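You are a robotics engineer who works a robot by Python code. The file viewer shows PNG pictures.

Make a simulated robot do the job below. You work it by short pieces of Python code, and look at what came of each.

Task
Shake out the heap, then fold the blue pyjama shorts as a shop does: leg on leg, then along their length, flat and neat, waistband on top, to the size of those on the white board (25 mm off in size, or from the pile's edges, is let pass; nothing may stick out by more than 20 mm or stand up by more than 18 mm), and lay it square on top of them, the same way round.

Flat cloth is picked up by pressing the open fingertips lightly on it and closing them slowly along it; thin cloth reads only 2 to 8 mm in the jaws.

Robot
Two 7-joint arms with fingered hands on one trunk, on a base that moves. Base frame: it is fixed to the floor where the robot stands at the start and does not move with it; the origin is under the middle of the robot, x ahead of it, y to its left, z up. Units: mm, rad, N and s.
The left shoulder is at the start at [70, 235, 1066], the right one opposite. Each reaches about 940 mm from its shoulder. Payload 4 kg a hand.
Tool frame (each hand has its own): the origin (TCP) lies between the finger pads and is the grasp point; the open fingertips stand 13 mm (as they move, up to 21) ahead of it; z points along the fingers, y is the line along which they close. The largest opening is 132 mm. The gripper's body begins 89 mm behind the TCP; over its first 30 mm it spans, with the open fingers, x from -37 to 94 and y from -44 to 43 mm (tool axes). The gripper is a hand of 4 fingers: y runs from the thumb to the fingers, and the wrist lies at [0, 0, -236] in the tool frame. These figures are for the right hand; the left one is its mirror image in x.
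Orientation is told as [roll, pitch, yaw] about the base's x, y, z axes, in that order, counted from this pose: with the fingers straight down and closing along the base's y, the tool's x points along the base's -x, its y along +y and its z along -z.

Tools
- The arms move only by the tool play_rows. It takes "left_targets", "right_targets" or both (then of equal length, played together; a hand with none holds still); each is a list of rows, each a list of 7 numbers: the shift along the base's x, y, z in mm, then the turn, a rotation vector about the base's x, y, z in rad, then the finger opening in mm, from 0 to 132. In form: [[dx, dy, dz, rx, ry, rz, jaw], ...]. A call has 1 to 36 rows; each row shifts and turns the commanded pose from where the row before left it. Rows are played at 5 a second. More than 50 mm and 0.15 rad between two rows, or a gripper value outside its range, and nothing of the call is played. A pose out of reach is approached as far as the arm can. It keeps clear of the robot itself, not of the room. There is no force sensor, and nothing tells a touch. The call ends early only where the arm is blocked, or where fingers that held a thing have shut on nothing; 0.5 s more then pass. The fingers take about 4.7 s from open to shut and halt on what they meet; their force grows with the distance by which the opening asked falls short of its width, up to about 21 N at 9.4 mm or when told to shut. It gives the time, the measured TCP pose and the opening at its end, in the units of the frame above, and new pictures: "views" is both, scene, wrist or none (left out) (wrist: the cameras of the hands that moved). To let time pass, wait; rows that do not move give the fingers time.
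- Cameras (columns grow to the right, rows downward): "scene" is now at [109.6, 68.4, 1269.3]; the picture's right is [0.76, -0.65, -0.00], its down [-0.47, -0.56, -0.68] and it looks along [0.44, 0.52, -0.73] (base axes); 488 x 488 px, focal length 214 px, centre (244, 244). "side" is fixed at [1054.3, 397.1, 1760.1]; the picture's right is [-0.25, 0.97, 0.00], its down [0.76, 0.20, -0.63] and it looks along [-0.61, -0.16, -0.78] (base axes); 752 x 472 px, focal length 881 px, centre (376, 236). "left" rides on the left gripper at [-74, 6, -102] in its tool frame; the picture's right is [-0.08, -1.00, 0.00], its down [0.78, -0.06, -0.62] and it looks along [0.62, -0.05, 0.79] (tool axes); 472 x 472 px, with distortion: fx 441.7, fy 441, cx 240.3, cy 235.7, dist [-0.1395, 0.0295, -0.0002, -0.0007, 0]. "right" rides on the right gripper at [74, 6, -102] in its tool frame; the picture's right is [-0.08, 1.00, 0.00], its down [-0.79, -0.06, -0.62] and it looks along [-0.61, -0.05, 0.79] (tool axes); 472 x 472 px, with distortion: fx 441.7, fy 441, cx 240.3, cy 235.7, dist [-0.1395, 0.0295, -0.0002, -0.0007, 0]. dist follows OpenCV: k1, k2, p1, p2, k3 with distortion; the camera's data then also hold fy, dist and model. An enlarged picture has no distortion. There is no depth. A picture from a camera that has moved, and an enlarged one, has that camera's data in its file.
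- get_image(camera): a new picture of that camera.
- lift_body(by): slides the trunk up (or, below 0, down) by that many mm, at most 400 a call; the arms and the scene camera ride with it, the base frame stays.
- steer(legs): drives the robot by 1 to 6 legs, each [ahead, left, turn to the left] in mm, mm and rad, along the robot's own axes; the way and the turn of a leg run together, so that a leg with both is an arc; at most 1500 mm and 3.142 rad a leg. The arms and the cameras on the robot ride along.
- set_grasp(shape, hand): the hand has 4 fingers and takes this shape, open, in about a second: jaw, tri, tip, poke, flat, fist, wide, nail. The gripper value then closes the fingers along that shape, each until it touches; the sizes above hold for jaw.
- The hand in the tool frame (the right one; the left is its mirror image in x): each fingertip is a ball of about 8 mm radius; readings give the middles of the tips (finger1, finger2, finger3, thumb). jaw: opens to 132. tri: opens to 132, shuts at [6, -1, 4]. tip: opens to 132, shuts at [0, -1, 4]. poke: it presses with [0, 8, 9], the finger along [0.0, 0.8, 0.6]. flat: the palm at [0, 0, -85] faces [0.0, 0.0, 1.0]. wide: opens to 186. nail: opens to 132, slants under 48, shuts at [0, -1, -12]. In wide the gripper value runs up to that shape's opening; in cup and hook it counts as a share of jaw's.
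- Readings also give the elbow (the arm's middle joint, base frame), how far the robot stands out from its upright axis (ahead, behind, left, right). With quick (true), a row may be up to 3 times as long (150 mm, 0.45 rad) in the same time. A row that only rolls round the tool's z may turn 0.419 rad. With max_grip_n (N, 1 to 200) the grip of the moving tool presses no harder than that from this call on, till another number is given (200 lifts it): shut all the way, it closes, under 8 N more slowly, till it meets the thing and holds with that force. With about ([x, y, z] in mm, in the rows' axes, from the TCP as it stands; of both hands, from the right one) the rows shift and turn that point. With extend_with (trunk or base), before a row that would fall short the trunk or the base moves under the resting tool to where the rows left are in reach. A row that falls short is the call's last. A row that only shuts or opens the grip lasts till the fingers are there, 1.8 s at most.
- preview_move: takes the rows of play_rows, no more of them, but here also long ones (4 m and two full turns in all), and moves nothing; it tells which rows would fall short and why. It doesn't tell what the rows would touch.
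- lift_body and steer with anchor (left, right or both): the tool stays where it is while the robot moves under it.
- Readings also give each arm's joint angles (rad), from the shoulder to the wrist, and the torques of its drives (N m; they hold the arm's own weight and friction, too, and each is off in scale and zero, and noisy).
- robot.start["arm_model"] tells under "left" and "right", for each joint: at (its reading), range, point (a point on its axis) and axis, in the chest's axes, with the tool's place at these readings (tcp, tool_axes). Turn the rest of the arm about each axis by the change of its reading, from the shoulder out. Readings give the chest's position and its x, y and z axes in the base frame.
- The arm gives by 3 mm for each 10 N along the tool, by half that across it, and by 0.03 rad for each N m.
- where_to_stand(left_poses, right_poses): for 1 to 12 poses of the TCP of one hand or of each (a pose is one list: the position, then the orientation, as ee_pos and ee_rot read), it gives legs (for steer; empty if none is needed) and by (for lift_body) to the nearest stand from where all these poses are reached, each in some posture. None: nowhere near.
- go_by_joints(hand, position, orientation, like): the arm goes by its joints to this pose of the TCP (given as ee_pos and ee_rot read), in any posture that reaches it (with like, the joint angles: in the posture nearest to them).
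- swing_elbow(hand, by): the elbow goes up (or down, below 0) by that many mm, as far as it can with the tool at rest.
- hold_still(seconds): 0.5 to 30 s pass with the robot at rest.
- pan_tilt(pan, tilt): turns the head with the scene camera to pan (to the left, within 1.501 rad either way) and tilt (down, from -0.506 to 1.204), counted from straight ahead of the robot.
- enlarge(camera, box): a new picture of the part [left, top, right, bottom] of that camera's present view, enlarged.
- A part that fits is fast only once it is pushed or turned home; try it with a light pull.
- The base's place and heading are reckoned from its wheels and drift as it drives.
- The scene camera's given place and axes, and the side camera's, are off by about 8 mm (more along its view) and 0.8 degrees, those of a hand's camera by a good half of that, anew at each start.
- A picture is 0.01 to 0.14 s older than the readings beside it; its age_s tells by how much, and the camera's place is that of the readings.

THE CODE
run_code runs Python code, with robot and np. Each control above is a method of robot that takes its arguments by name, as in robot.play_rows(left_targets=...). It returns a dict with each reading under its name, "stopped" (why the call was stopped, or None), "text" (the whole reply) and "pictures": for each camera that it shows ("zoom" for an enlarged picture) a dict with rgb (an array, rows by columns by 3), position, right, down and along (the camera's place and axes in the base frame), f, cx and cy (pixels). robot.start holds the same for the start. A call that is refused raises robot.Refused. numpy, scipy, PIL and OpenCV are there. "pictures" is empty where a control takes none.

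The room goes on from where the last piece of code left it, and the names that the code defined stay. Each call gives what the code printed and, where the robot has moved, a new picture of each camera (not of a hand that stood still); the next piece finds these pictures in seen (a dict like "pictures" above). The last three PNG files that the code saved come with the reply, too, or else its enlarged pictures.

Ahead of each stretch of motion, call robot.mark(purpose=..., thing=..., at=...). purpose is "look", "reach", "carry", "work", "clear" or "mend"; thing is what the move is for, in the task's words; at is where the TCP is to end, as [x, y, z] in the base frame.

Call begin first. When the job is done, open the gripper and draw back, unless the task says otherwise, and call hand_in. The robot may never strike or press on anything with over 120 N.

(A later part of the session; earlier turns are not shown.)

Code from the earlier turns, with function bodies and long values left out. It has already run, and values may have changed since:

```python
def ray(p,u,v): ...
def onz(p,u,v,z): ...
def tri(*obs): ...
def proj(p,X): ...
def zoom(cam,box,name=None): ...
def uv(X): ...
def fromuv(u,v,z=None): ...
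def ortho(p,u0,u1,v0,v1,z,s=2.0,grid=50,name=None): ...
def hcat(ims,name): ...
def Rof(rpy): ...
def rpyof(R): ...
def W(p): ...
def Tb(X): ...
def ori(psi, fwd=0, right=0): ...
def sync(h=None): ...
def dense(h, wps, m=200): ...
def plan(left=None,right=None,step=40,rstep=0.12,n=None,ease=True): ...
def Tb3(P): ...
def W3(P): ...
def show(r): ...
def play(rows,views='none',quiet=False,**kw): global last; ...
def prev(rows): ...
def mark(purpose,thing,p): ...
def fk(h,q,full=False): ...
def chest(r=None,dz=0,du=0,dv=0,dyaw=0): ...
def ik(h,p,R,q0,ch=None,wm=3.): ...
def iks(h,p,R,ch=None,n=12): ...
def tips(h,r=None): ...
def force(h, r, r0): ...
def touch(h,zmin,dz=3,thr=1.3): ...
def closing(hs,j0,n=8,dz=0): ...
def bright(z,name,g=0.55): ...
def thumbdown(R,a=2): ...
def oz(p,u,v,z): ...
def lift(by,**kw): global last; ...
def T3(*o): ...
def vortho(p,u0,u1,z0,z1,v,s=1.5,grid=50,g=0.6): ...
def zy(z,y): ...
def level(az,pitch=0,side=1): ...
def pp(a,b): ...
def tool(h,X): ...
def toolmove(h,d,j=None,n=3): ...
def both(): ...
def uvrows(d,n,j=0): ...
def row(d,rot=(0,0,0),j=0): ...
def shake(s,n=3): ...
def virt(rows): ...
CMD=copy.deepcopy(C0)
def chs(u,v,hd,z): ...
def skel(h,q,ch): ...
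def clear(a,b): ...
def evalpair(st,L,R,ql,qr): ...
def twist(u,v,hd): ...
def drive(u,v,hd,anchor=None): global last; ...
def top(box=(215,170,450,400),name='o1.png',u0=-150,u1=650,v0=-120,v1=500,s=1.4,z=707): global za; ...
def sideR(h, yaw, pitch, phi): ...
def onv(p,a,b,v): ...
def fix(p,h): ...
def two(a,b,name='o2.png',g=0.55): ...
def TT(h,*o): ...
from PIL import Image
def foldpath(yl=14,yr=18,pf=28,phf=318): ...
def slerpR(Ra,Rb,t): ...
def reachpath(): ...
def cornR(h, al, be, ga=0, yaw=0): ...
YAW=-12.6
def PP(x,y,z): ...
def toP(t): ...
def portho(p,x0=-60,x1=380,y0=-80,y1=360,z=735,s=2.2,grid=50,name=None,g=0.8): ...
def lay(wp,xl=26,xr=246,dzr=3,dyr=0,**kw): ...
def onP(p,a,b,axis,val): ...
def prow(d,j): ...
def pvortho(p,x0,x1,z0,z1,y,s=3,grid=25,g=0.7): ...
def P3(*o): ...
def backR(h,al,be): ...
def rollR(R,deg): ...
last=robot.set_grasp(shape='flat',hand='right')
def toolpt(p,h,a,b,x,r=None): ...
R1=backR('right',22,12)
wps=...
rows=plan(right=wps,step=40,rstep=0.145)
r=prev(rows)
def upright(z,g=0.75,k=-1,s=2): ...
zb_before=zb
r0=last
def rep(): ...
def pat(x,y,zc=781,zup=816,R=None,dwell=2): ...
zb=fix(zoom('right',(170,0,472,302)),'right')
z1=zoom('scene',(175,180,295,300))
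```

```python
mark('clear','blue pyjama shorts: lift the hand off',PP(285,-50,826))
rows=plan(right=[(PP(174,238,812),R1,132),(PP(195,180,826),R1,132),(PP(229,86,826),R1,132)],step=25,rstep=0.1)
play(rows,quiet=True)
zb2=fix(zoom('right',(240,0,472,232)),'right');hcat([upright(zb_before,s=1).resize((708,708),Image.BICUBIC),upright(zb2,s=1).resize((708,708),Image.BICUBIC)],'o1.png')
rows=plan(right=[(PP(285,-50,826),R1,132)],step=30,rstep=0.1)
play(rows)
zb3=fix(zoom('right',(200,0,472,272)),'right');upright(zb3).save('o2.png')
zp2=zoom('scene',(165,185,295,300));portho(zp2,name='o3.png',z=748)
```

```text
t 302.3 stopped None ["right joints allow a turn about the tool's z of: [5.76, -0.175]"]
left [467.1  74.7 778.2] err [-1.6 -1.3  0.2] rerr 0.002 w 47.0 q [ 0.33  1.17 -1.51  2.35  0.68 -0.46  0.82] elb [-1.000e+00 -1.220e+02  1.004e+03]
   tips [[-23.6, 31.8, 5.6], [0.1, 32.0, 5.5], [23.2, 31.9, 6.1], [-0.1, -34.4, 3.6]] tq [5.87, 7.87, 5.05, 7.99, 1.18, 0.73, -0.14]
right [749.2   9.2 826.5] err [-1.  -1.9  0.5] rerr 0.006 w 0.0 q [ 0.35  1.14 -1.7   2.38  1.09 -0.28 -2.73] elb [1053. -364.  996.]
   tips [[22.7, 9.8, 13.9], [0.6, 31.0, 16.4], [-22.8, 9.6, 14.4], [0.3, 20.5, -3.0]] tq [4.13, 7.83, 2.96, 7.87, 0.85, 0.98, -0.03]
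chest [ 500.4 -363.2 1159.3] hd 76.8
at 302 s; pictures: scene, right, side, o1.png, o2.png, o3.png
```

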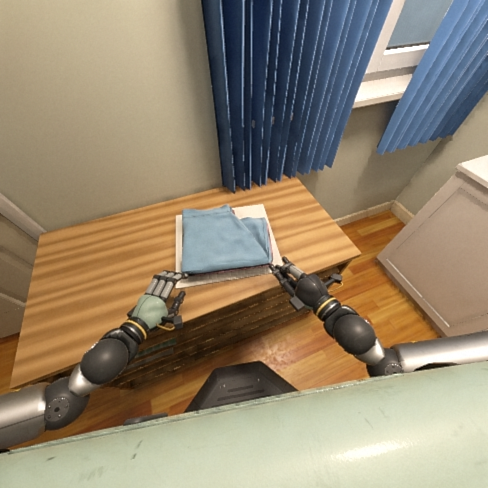

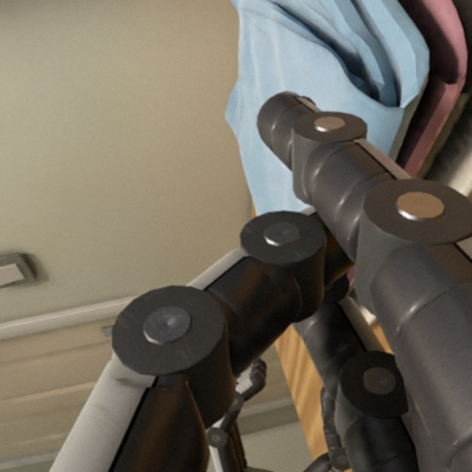

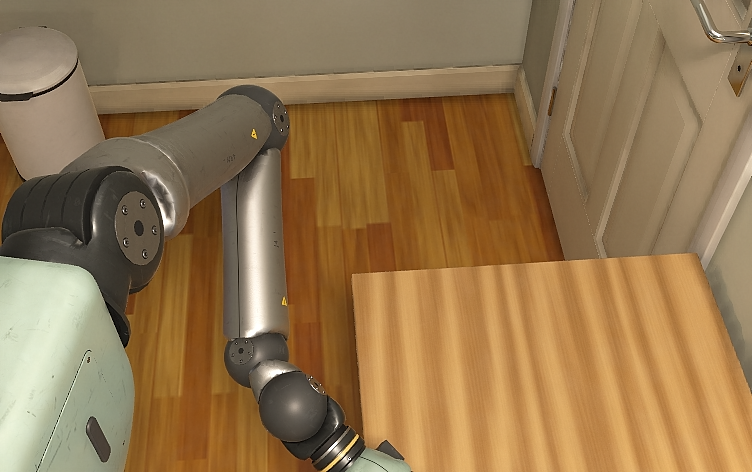

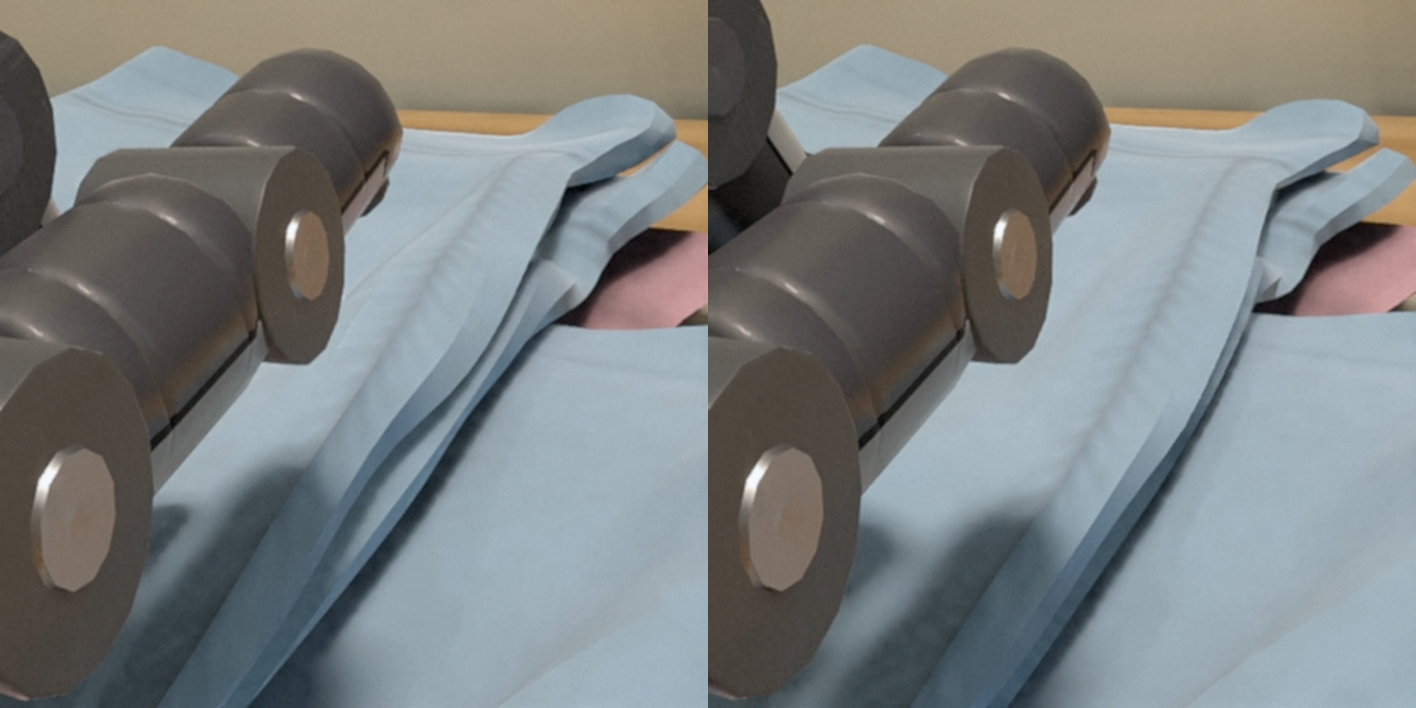

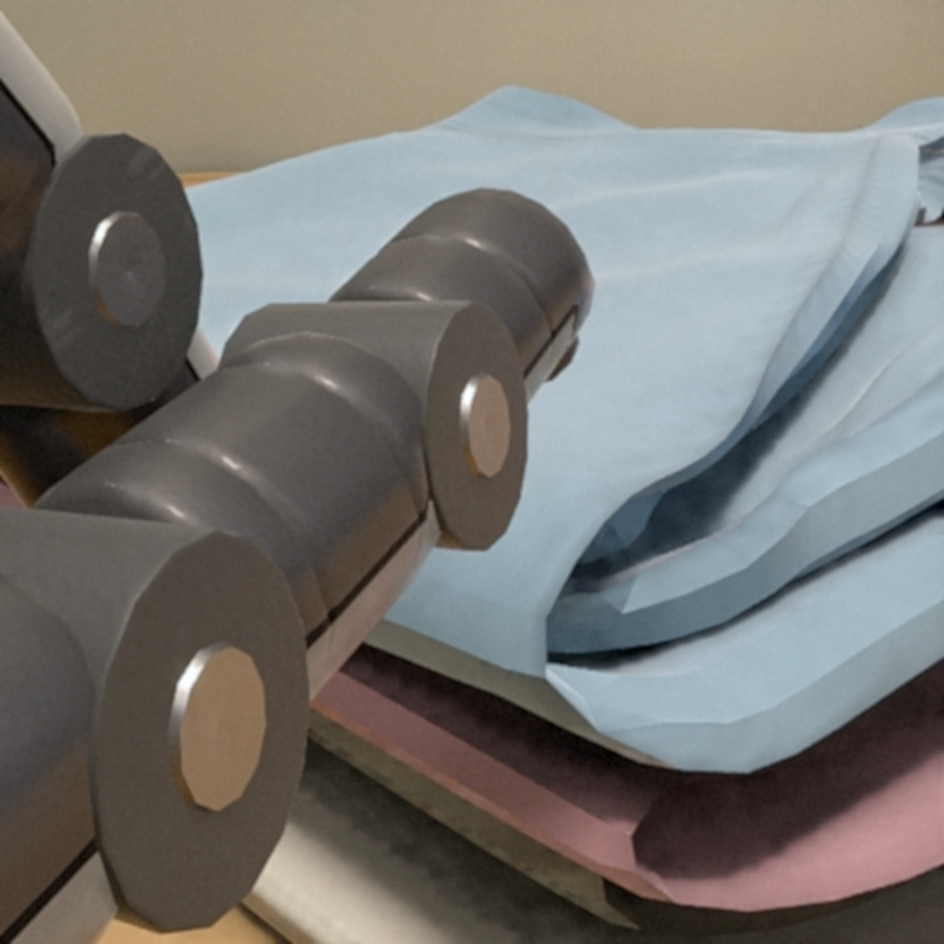

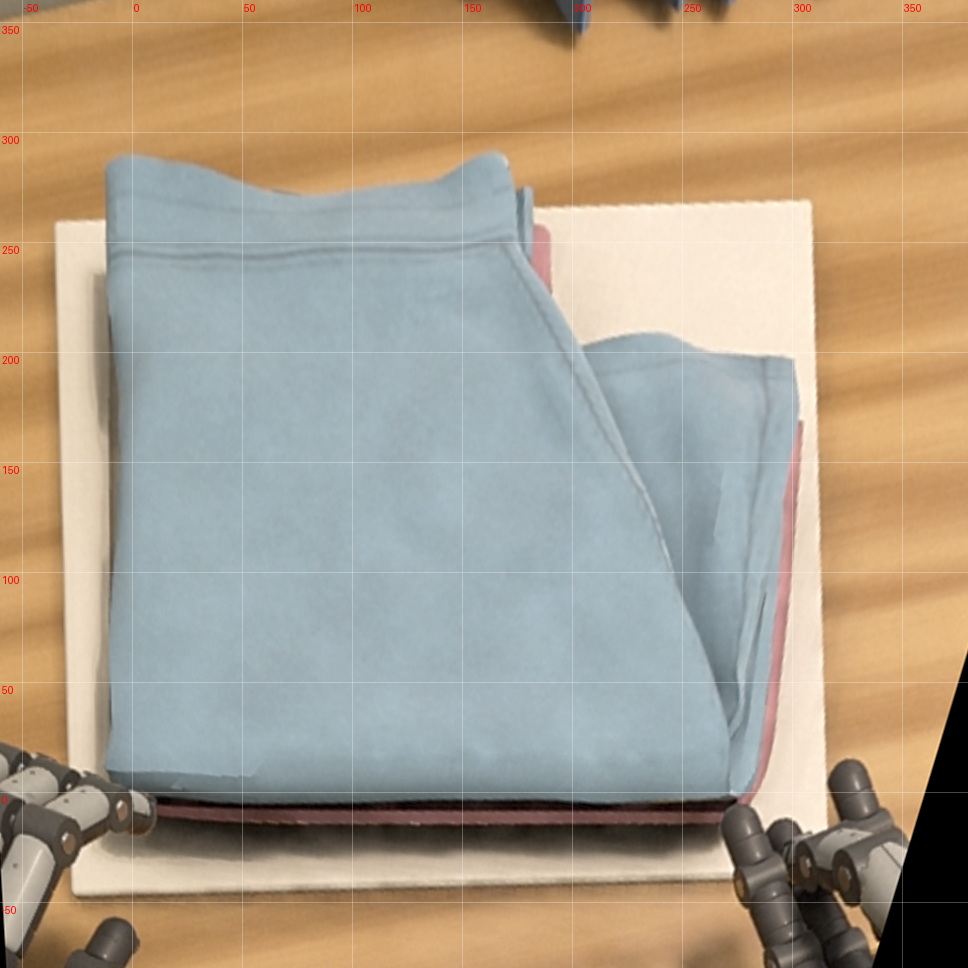

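```python
def U(z,X,Y,s=2): return (z,Y/s,472-X/s)
def S(p,x,y,z=748): return (p,*proj(p,W(PP(x,y,z))[None])[0])
def curve(obs,p,pts,z=748):
    pts=np.array(pts,float);ss=np.concatenate([np.linspace(pts[i],pts[i+1],25) for i in range(len(pts)-1)])
    for o in obs:
        best=min(((tri(o,S(p,*s,z))[1][0],i) for i,s in enumerate(ss)));print('  ',P3(o,S(p,*ss[best[1]],z)))
print('cam',toP(Tb(zb3['position'])).round(),toP(Tb(zb2['position'])).round())
print('left waist corner',P3(U(zb3,512,87),S(zp2,0,290)),P3(U(zb2,866-708,45,1.5),S(zp2,0,290)))
print('right waist corner',P3(U(zb2,1330-708,100,1.5),S(zp2,164,291)))
print('pink near right tip',P3(U(zb3,672,898),S(zp2,278,-9)))
print('fold notch',P3(U(zb3,548,665),S(zp2,272,3)))
edge=[(174,250),(190,226),(204,202),(220,170),(236,135),(243,105),(252,83),(262,57),(271,32),(272,5)]
print('seam upper edge');curve([U(zb3,*a) for a in[(917,145),(905,210),(870,262),(820,335),(785,375),(745,425),(700,465),(635,495),(590,545)]],zp2,edge)
print('seam, nearer view');curve([U(zb2,a-708,b,1.5) for a,b in[(1275,178),(1258,260),(1225,340),(1165,420),(1110,500),(1060,570),(1000,650)]],zp2,edge)
print('left edge silhouette');curve([U(zb3,*a) for a in[(200,182),(280,160),(350,143),(430,126)]],zp2,[(-8,20),(-8,100),(-5,170),(-8,220),(-10,245),(-10,280)])
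print('waist seam');curve([U(zb3,*a) for a in[(470,127),(560,134),(650,130),(750,133),(830,135)]],zp2,[(-10,244),(50,243),(100,246),(150,247),(170,250)])
```

```text
cam [ 391. -114.  848.] [335.  22. 848.]
left waist corner (array([  7., 271., 771.]), [3.8, 3.8]) (array([  6., 269., 771.]), [1.8, 1.8])
right waist corner (array([164., 277., 763.]), [1.2, 1.2])
pink near right tip (array([282.,   1., 729.]), [0.3, 0.3])
fold notch (array([270.,  -1., 755.]), [0.1, 0.1])
seam upper edge
   (array([175., 242., 759.]), [2.6, 2.6])
   (array([204., 190., 758.]), [0.0, 0.0])
   (array([226., 141., 761.]), [0.1, 0.1])
   (array([239., 104., 760.]), [0.0, 0.0])
   (array([246.,  83., 760.]), [0.0, 0.0])
   (array([254.,  61., 761.]), [0.1, 0.1])
   (array([261.,  42., 763.]), [0.0, 0.0])
   (array([266.,  23., 767.]), [0.1, 0.1])
   (array([268.,  12., 764.]), [0.1, 0.1])
seam, nearer view
   (array([174., 242., 757.]), [0.4, 0.4])
   (array([198., 202., 758.]), [0.0, 0.0])
   (array([213., 171., 759.]), [0.0, 0.0])
   (array([225., 143., 762.]), [0.1, 0.1])
   (array([234., 122., 763.]), [0.0, 0.0])
   (array([237., 110., 761.]), [0.1, 0.1])
   (array([241.,  97., 760.]), [0.2, 0.2])
left edge silhouette
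   (array([ -0., 135., 770.]), [0.5, 0.5])
   (array([ -1., 170., 770.]), [0.1, 0.1])
   (array([ -3., 203., 768.]), [0.0, 0.0])
   (array([ -6., 243., 765.]), [0.1, 0.1])
waist seam
   (array([ 36., 223., 769.]), [0.1, 0.1])
   (array([ 73., 226., 766.]), [0.2, 0.2])
   (array([107., 227., 768.]), [0.2, 0.2])
   (array([139., 228., 767.]), [0.2, 0.2])
   (array([161., 232., 766.]), [0.0, 0.0])
at 302 s; pictures: none, as the robot has not moved
```

```python
zt=zoom('scene',(60,170,260,260));portho(zt,x0=-420,x1=150,y0=100,y1=480,z=703,s=1.6,name='o1.png')
zl=fix(zoom('left',(80,0,400,320)),'left');upright(zl,k=-1).save('o2.png')
zsn=zoom('scene',(172,245,232,295));portho(zsn,x0=-50,x1=130,y0=-60,y1=100,z=748,s=5,grid=25,name='o3.png')
print('pink waist far edge');curve([U(zb2,1395-708,230,1.5)],zp2,[(170,258),(190,258)])
for z in(695,703,710):print(z,toP(Tb(onz(*U(zb3,205,173),z))).round(),toP(Tb(onz(*U(zb2,1150-708,112,1.5),z))).round())
```

```text
pink waist far edge
   (array([182., 267., 739.]), [0.1, 0.1])
695 [-405.  399.  695.] [-35. 447. 695.]
703 [-364.  372.  703.] [-15. 425. 703.]
710 [-327.  348.  710.] [  2. 406. 710.]
at 302 s; pictures: o1.png, o2.png, o3.png
```

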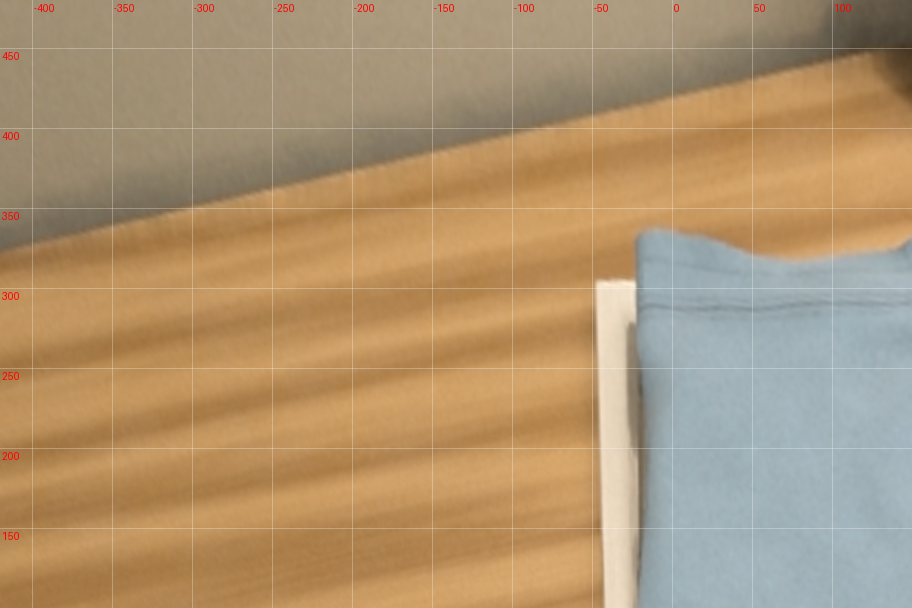

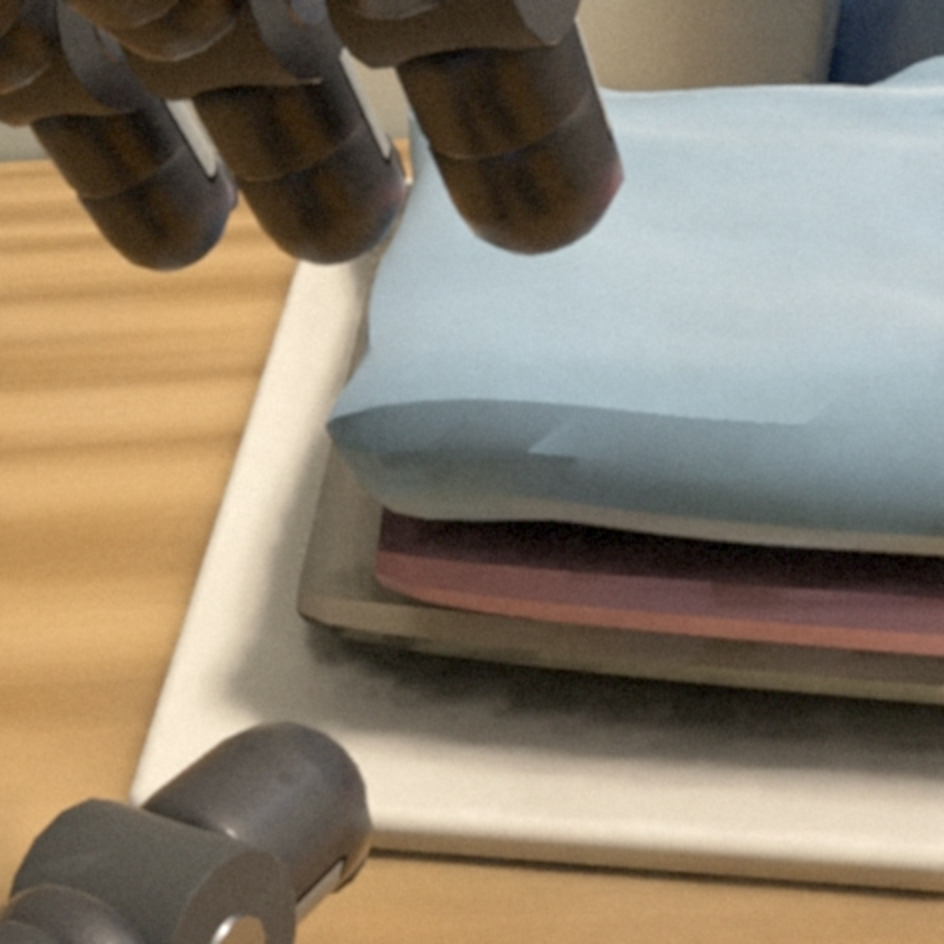

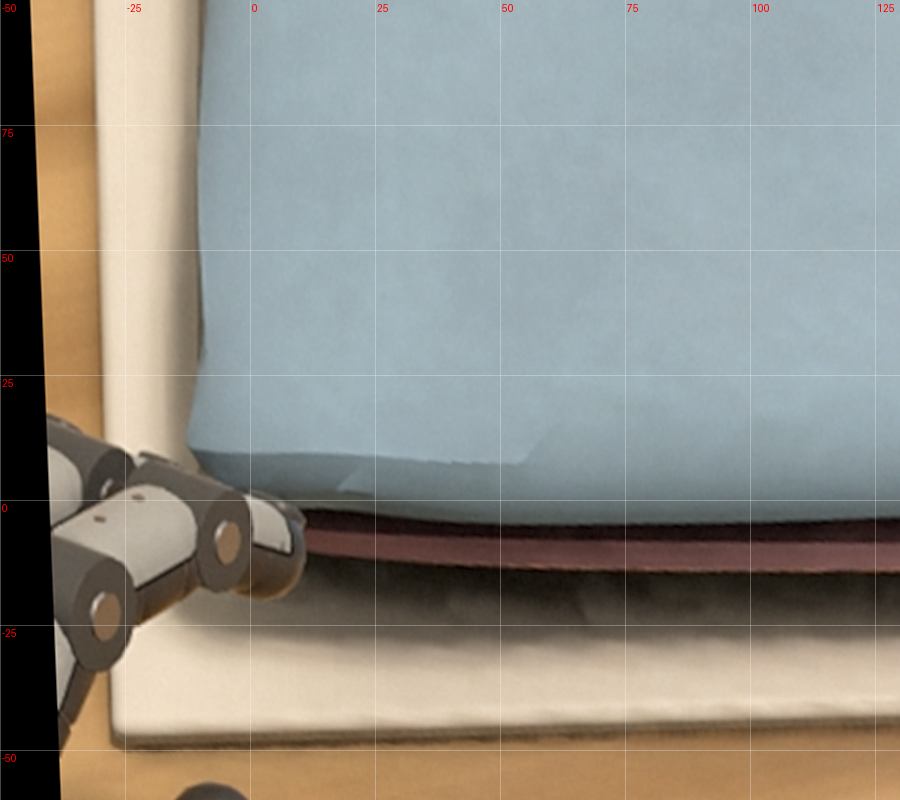

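```python
print('crease end',P3(U(zl,805,423),S(zsn,54,7.5)),'facet tip',P3(U(zl,530,454),S(zsn,18,1.6)),'left tip',P3(U(zl,328,426),S(zsn,-12.5,10.5)))
print('left dent',P3(U(zl,369,350),S(zsn,-9,29)))
print('pink top edge');curve([U(zl,700,580),U(zl,900,588)],zsn,[(20,-7),(50,-8.2),(120,-8.4)])
print('pink outer edge');curve([U(zl,700,617),U(zl,900,625)],zsn,[(20,-11.5),(50,-13.3),(120,-14)])
print('board corner',P3(U(zl,133,797),S(zsn,-27.5,-47)))
print('table back edge');curve([U(zl,20,162)],zt,[(-300,350),(0,420)],z=703)
```

```text
crease end (array([ 57.,  -2., 764.]), [0.7, 0.7]) facet tip (array([ 21.,  -5., 759.]), [1.1, 1.1]) left tip (array([ -9.,   5., 756.]), [1.7, 1.7])
left dent (array([ -4.,  20., 762.]), [1.7, 1.7])
pink top edge
   (array([ 48.,  -3., 738.]), [0.2, 0.2])
   (array([ 73.,  -4., 740.]), [0.5, 0.5])
pink outer edge
   (array([ 48.,  -5., 733.]), [0.0, 0.0])
   (array([ 75.,  -6., 734.]), [0.4, 0.4])
board corner (array([-35., -28., 710.]), [2.6, 2.6])
table back edge
   (array([-201.,  400.,  681.]), [2.6, 2.6])
at 302 s; pictures: none, as the robot has not moved
```

```python
def patpose(x,y,al): 
    a=np.radians(al);return (x-22*np.sin(a),y+22*np.cos(a))
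R1=backR('right',24,14.5);tx,ty=patpose(240,14,24)
pats=[(168,14,27),(98,14,31),(28,14,35),(12,88,33),(12,163,31),(14,238,29)]
q=np.array(last['right_joint angles'])
for x,y,al in [(240,14,24)]+pats:
    a=ik('right',PP(*patpose(x,y,al),795),backR('right',al,14.5),q);q=a[0];print(a[0].round(2),round(a[1],1),toP(a[3]).round())
mark('work','blue pyjama shorts: pat the front fold flat',PP(tx,ty,795))
last=robot.set_grasp(shape='jaw',hand='right');CMD['right'][2]=132.
print(last['right_fingertips'],last['right_gripper_width'])
rows=plan(left=[(PP(-70,-62,792),cornR('left',24,2,26,YAW),47),(PP(-145,-65,805),cornR('left',20,2,26,YAW),47)],right=[(PP(268,-18,846),slerpR(CMD['right'][1],R1,0.5),80),(PP(tx,ty,830),R1,60)],step=11,rstep=0.1)
r=prev(rows)
if 'every row' in r['text']:
    play(rows)
```

```text
[ 0.38  0.94 -1.43  2.15  0.77 -0.45 -2.57] 0.0 [ 622. -316.  946.]
[ 0.48  0.76 -1.55  2.1   0.82 -0.54 -2.64] 0.0 [ 578. -278.  917.]
[ 0.59  0.6  -1.66  2.02  0.84 -0.6  -2.64] 0.0 [ 532. -237.  905.]
[ 0.7   0.44 -1.76  1.91  0.83 -0.66 -2.57] 0.0 [ 480. -197.  905.]
[ 0.85  0.36 -1.75  1.72  0.67 -0.69 -2.31] 0.0 [ 455. -156.  933.]
[ 0.92  0.3  -1.69  1.51  0.49 -0.62 -2.13] 0.0 [ 435. -136.  950.]
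[ 0.97  0.21 -1.63  1.25  0.36 -0.51 -2.  ] 0.0 [ 404. -119.  963.]
[[22.6, 68.7, 8.0], [-0.6, 70.2, 9.3], [-23.5, 68.9, 7.7], [-0.2, -68.4, 6.7]] 132.0
15 rows: every row is in reach
left fingertips at the last pose, as now bent (base frame): [[608.0, 371.0, 834.0], [585.0, 375.0, 831.0], [563.0, 380.0, 827.0], [588.0, 343.0, 773.0]]
right fingertips at the last pose, as now bent (base frame): [[973.0, 500.0, 762.0], [953.0, 489.0, 760.0], [933.0, 477.0, 762.0], [935.0, 518.0, 896.0]]
t 307.3 stopped None ["left joints allow a turn about the tool's z of: [3.84, -1.92]", "right joints allow a turn about the tool's z of: [5.585, -0.349]"]
left [326.1  88.1 805.1] err [-1.3 -2.   0.1] rerr 0.003 w 47.0 q [ 0.24  1.57 -1.51  2.42  0.76 -0.29  0.98] elb [ -50. -157. 1129.]
   tips [[-23.6, 31.8, 5.6], [0.1, 32.0, 5.5], [23.2, 31.9, 6.1], [-0.1, -34.4, 3.6]] tq [3.45, 11.51, 4.48, 6.41, 1.49, 0.51, -0.15]
right [714.2 103.5 830.2] err [-1.7 -1.4  0.2] rerr 0.004 w 60.0 q [ 0.56  0.99 -1.61  2.26  0.85 -0.55 -2.56] elb [1036. -298.  975.]
   tips [[22.2, 37.9, 5.4], [0.5, 37.8, 4.5], [-22.4, 37.9, 5.1], [-0.6, -40.1, 4.3]] tq [9.21, 6.06, 5.18, 7.83, 1.06, 0.91, -0.03]
chest [ 499.8 -363.  1159.4] hd 76.8
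at 307 s; pictures: scene, right, left, side
```

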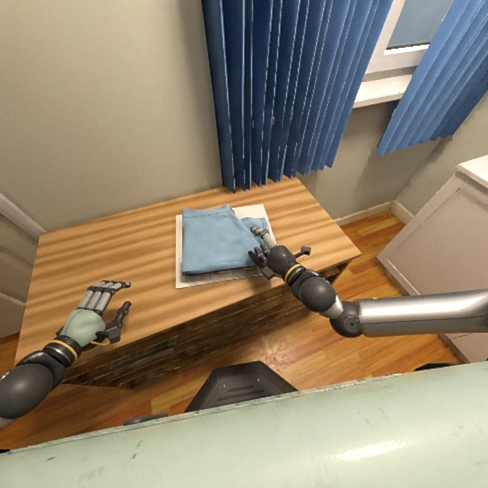

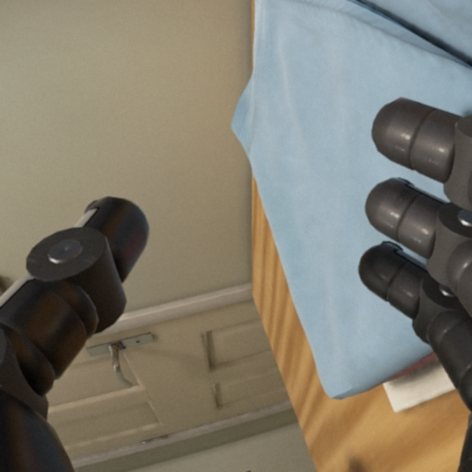

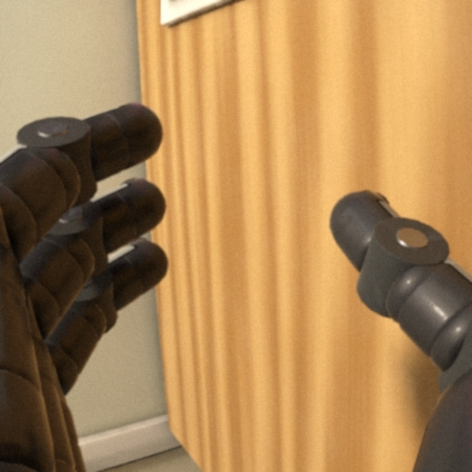

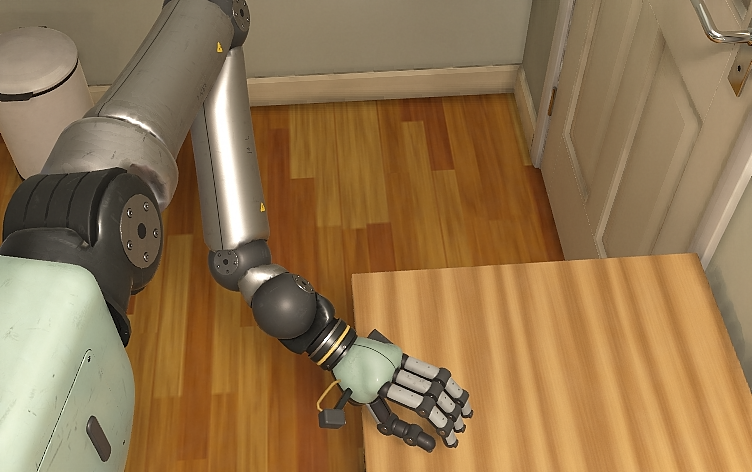

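```python
zbL=fix(zoom('right',(150,0,472,472)),'right');upright(zbL).save('o1.png')
r0=last
play({'right':np.array([prow((0,0,-d),60) for d in (7,11,9,5)])},quiet=True);rep()
for i in range(3):
    play({'right':np.array([prow((0,0,-3.5),60)])},quiet=True);rep()
    if force('right',last,r0)[2]>10: break
```

```text
798.0 800.1 [ 0.8 -0.6  4.1] [[22.5, 37.0, 4.5], [0.0, 36.4, 5.5], [-22.9, 36.7, 5.1], [-0.6, -40.1, 4.3]] [7.94, 6.39, 3.87, 6.78, 0.24, 0.22, 0.05]
794.5 798.3 [ 0.5 -2.4  8.8] [[22.7, 36.6, 6.4], [0.0, 36.4, 5.5], [-22.9, 36.7, 5.1], [-0.6, -40.1, 4.3]] [6.19, 7.19, 2.34, 4.55, -0.25, -0.58, 0.06]
791.0 797.3 [ 1.2 -3.9 13.4] [[22.7, 36.6, 6.4], [0.0, 34.8, 5.3], [-22.8, 36.8, 6.0], [-0.6, -40.1, 4.3]] [4.69, 7.03, 0.83, 3.12, -1.01, -1.31, 0.1]
at 310 s; pictures: scene, right, side, o1.png
```

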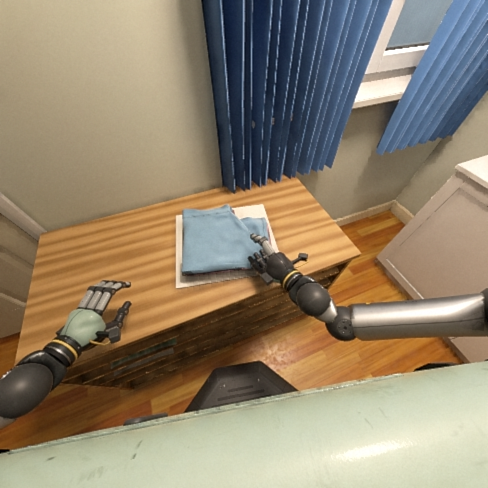

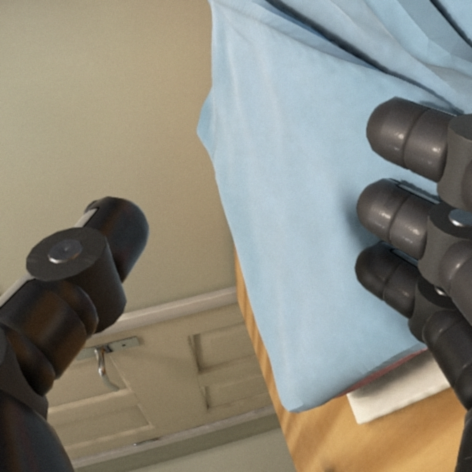

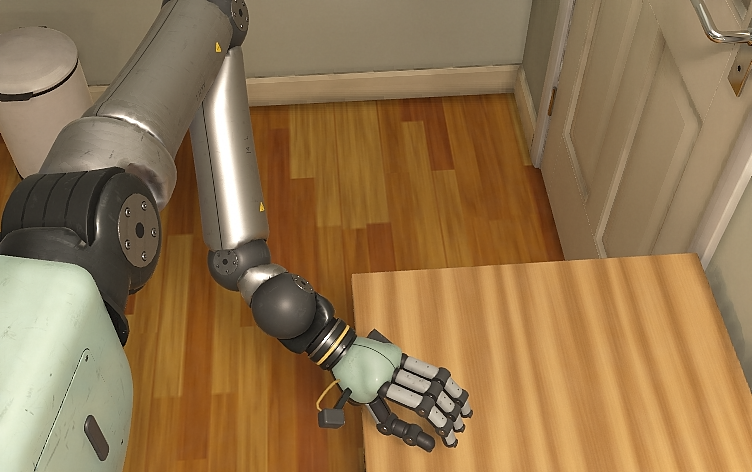

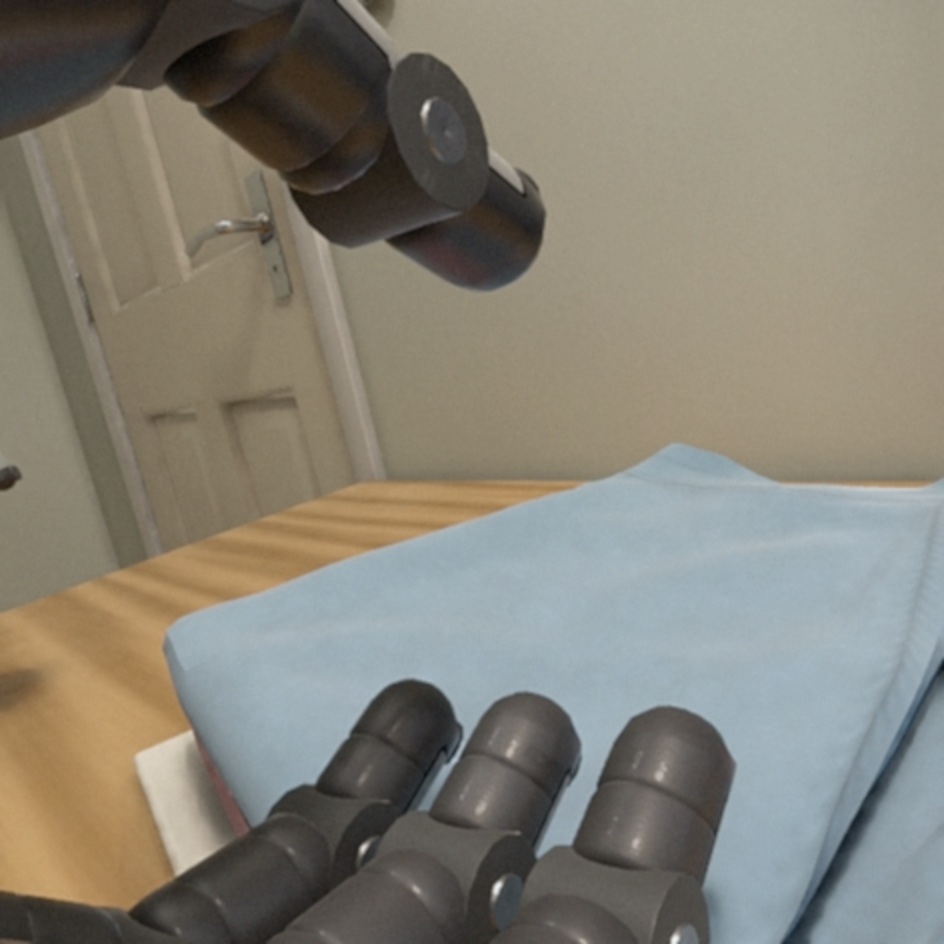

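```python
def pat2(x,y,al,zc=792,zup=824,dwell=1):
    R=backR('right',al,14.5);x,y=patpose(x,y,al);c=toP(Tb(CMD['right'][0]))
    wp=[(PP(c[0],c[1],zup-8),CMD['right'][1],60),(PP((c[0]+x)/2,(c[1]+y)/2,zup+5),slerpR(CMD['right'][1],R,0.5),60),(PP(x,y,zup-6),R,60),(PP(x,y,zc),R,60)]
    rows=plan(right=wp,step=16,rstep=0.1)
    rows['right']=np.r_[rows['right'],np.array([prow((0,0,0),60)]*dwell)]
    play(rows,quiet=True);rep()
for p_ in pats[:3]:
    mark('work','blue pyjama shorts: pat the front fold flat',PP(*patpose(*p_),792));pat2(*p_)
zq=zoom('scene',(165,185,295,300));portho(zq,name='o1.png',z=748)
```

```text
792.0 798.1 [ 3.5 -5.2 12.7] [[23.8, 33.0, 4.3], [0.5, 33.9, 5.2], [-22.8, 36.7, 5.5], [-0.6, -40.1, 4.3]] [5.68, 4.94, 1.02, 3.66, -0.81, -1.11, 0.14]
792.0 798.5 [ 6.3 -8.6 14.6] [[23.8, 33.0, 4.3], [0.5, 33.9, 5.2], [-23.4, 34.9, 5.4], [-0.6, -40.1, 4.3]] [5.71, 3.16, 1.33, 2.96, -0.97, -1.29, 0.08]
792.0 800.0 [ 7.6 -8.3 15. ] [[22.9, 34.2, 4.4], [-0.1, 33.7, 6.5], [-23.1, 33.5, 5.7], [-0.6, -40.1, 4.3]] [5.74, 1.12, 0.8, 2.97, -1.01, -1.37, 0.08]
at 318 s; pictures: scene, right, side, o1.png
```

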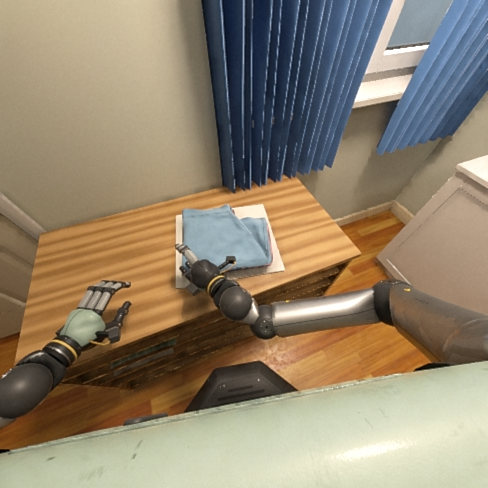

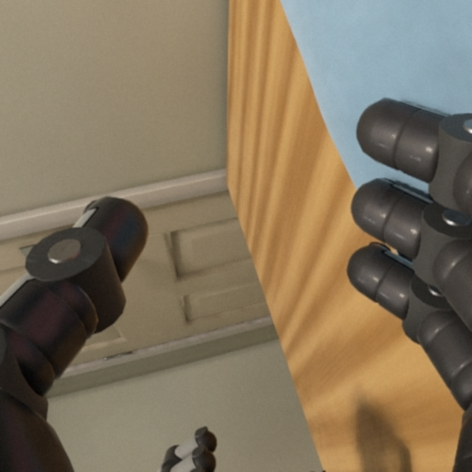

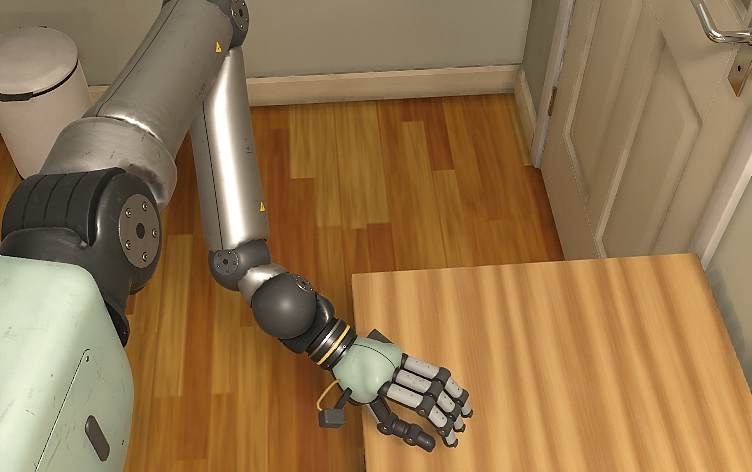

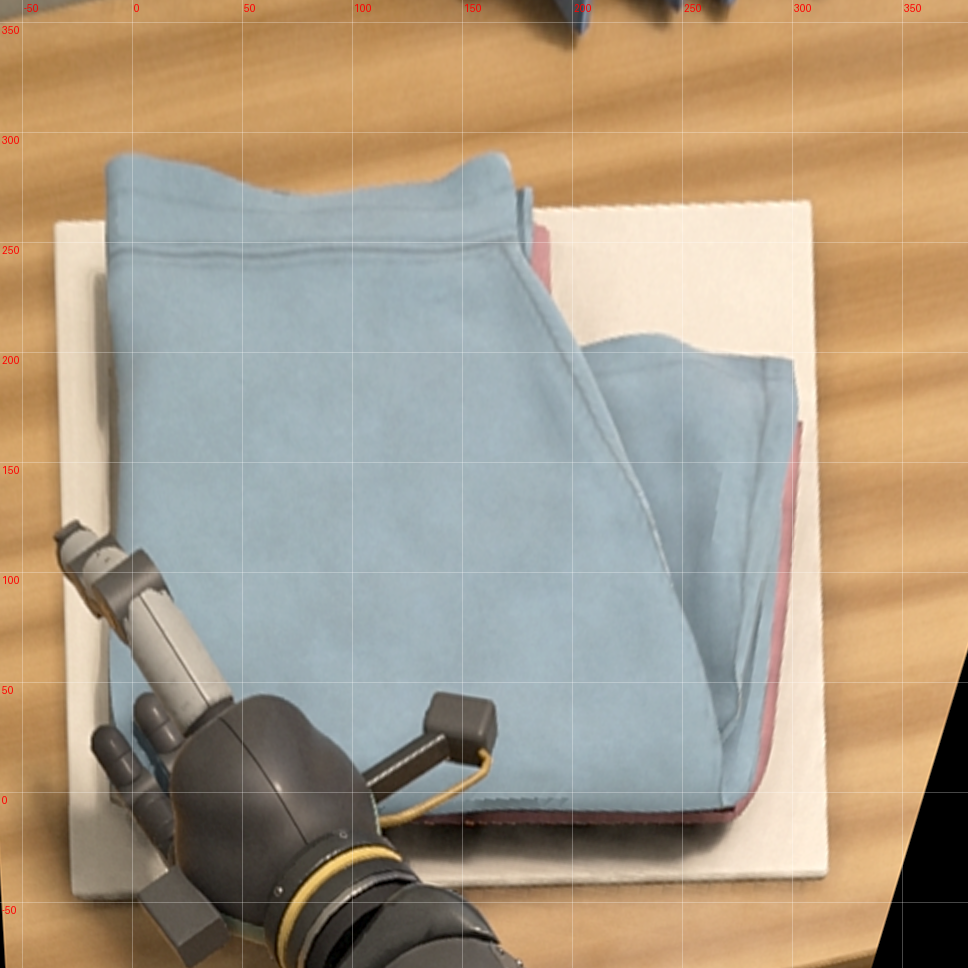

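```python
for p_ in [(14,88,30),(14,163,28),(18,238,26)]:
    mark('work','blue pyjama shorts: pat the centre edge flat',PP(*patpose(*p_),793));pat2(*p_,zc=793)
mark('clear','blue pyjama shorts: lift the hand off',PP(340,-90,860))
c=toP(Tb(CMD['right'][0]));R1=backR('right',24,14.5)
rows=plan(right=[(PP(c[0]+3,c[1]-3,824),CMD['right'][1],60),(PP(110,160,842),R1,60),(PP(tx,ty,830),R1,60)],step=28,rstep=0.1)
play(rows)
zbL2=fix(zoom('right',(150,0,472,472)),'right')
hcat([upright(zbL).crop((100,380,944,900)),upright(zbL2).crop((100,380,944,900))],'o1.png')
```

```text
793.0 800.1 [  5.4 -10.6  13.9] [[22.1, 33.9, 5.9], [-0.2, 37.1, 6.0], [-23.2, 35.6, 6.4], [-0.6, -40.1, 4.3]] [8.82, 1.03, 2.43, 3.11, -0.74, -1.23, 0.05]
793.0 799.6 [  6.4 -16.2  12.9] [[22.1, 33.9, 5.9], [0.1, 35.2, 5.4], [-23.2, 37.8, 5.7], [-0.6, -40.1, 4.3]] [10.99, -0.5, 3.28, 3.2, -0.67, -0.61, 0.18]
793.0 799.6 [  7.3 -23.2  14. ] [[24.0, 34.9, 5.2], [-0.3, 34.7, 4.5], [-22.9, 34.8, 4.4], [-0.6, -40.1, 4.3]] [12.92, -2.36, 3.43, 3.25, -0.74, -0.54, 0.08]
t 329.6 stopped None ["right joints allow a turn about the tool's z of: [5.76, -0.349]"]
left [325.8  88.3 804.9] err [-1.5 -1.9 -0.1] rerr 0.003 w 47.0 q [ 0.25  1.57 -1.51  2.42  0.76 -0.29  0.98] elb [ -50. -157. 1129.]
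   tips [[-23.6, 31.8, 5.6], [0.1, 32.0, 5.5], [23.2, 31.9, 6.1], [-0.1, -34.4, 3.6]] tq [4.2, 11.34, 4.65, 6.3, 1.34, 0.51, -0.08]
right [714.4 103.7 830.6] err [-1.6 -1.2  0.6] rerr 0.005 w 60.7 q [ 0.47  0.98 -1.5   2.26  0.8  -0.54 -2.58] elb [1032. -312.  965.]
   tips [[22.9, 38.7, 5.8], [-0.5, 38.3, 4.4], [-23.1, 38.6, 6.0], [-0.6, -40.1, 4.3]] tq [8.49, 6.0, 5.44, 7.63, 1.05, 0.89, 0.06]
chest [ 499.7 -363.2 1158.6] hd 76.9
at 330 s; pictures: scene, right, side, o1.png
```

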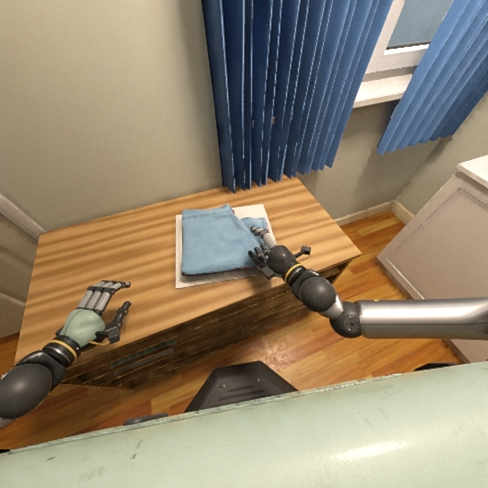

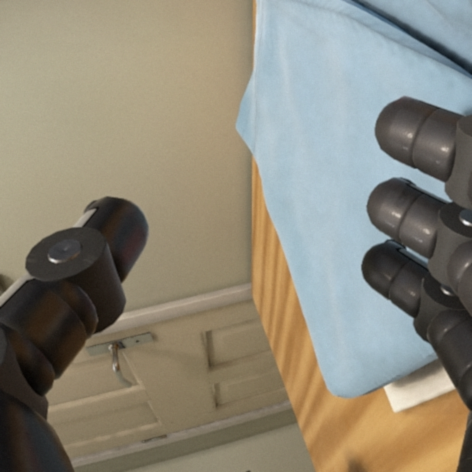

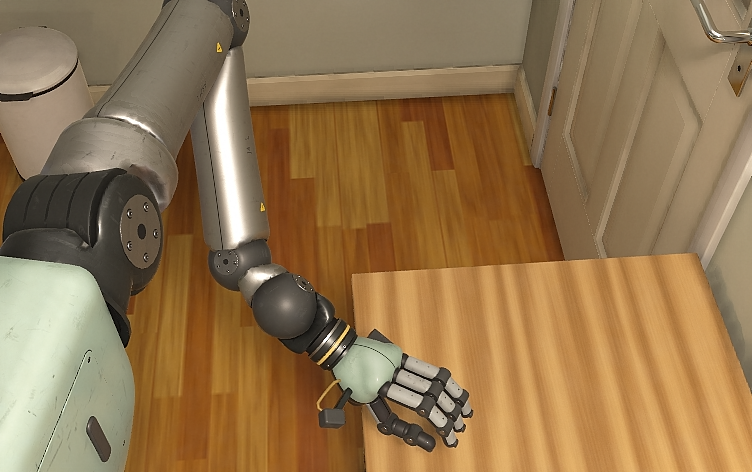

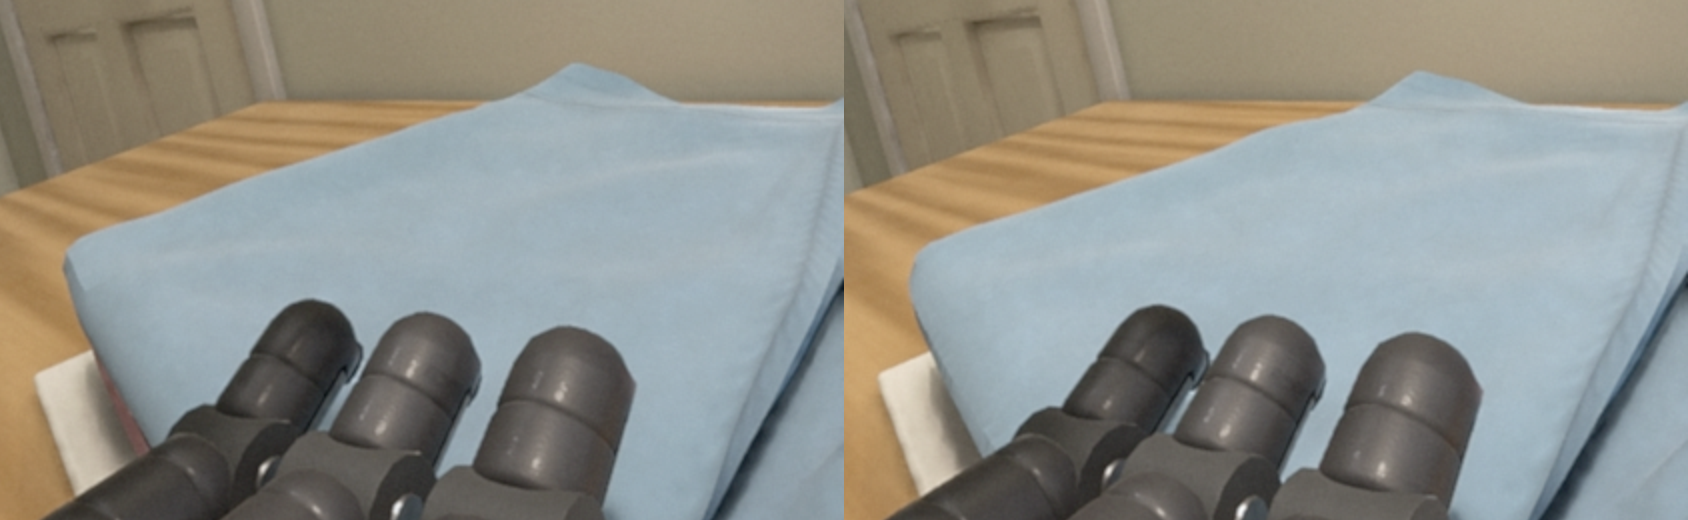

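```python
rows=plan(right=[(PP(345,-85,822),backR('right',24,14.5),60)],step=30,rstep=0.1);r=prev(rows)
if 'every row' in r['text']:
    mark('clear','blue pyjama shorts: hands clear',PP(345,-85,822))
    play(rows)
    zf=fix(zoom('right',(190,0,440,250)),'right');upright(zf).save('o1.png')
    zp3=zoom('scene',(165,185,295,300));portho(zp3,name='o2.png',z=748)
    Image.fromarray((255*(zp3['rgb']/255.)**0.75).astype(np.uint8)).resize((976,976),Image.BICUBIC).save('o3.png')
```

```text
8 rows: every row is in reach
right fingertips at the last pose, as now bent (base frame): [[1096.0, 399.0, 784.0], [1077.0, 387.0, 785.0], [1057.0, 376.0, 783.0], [1067.0, 403.0, 860.0]]
t 331.6 stopped None ["right joints allow a turn about the tool's z of: [5.585, -0.349]"]
left [326.3  88.5 804.8] err [-1.  -1.7 -0.2] rerr 0.002 w 47.0 q [ 0.25  1.57 -1.51  2.42  0.76 -0.29  0.98] elb [ -50. -157. 1129.]
   tips [[-23.6, 31.8, 5.6], [0.1, 32.0, 5.5], [23.2, 31.9, 6.1], [-0.1, -34.4, 3.6]] tq [3.81, 11.81, 4.5, 6.44, 1.42, 0.56, -0.1]
right [800.1 -37.6 823.2] err [-1.  -1.4  1.2] rerr 0.005 w 60.7 q [ 0.2   1.39 -1.63  2.41  1.01 -0.11 -2.59] elb [1077. -409. 1067.]
   tips [[22.9, 38.7, 5.8], [-0.5, 38.3, 4.4], [-23.1, 38.6, 6.0], [-0.6, -40.1, 4.3]] tq [2.9, 11.46, 2.56, 6.85, 1.08, 0.93, 0.02]
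chest [ 499.9 -363.7 1158.6] hd 76.8
at 332 s; pictures: scene, right, side, o1.png, o2.png, o3.png
```

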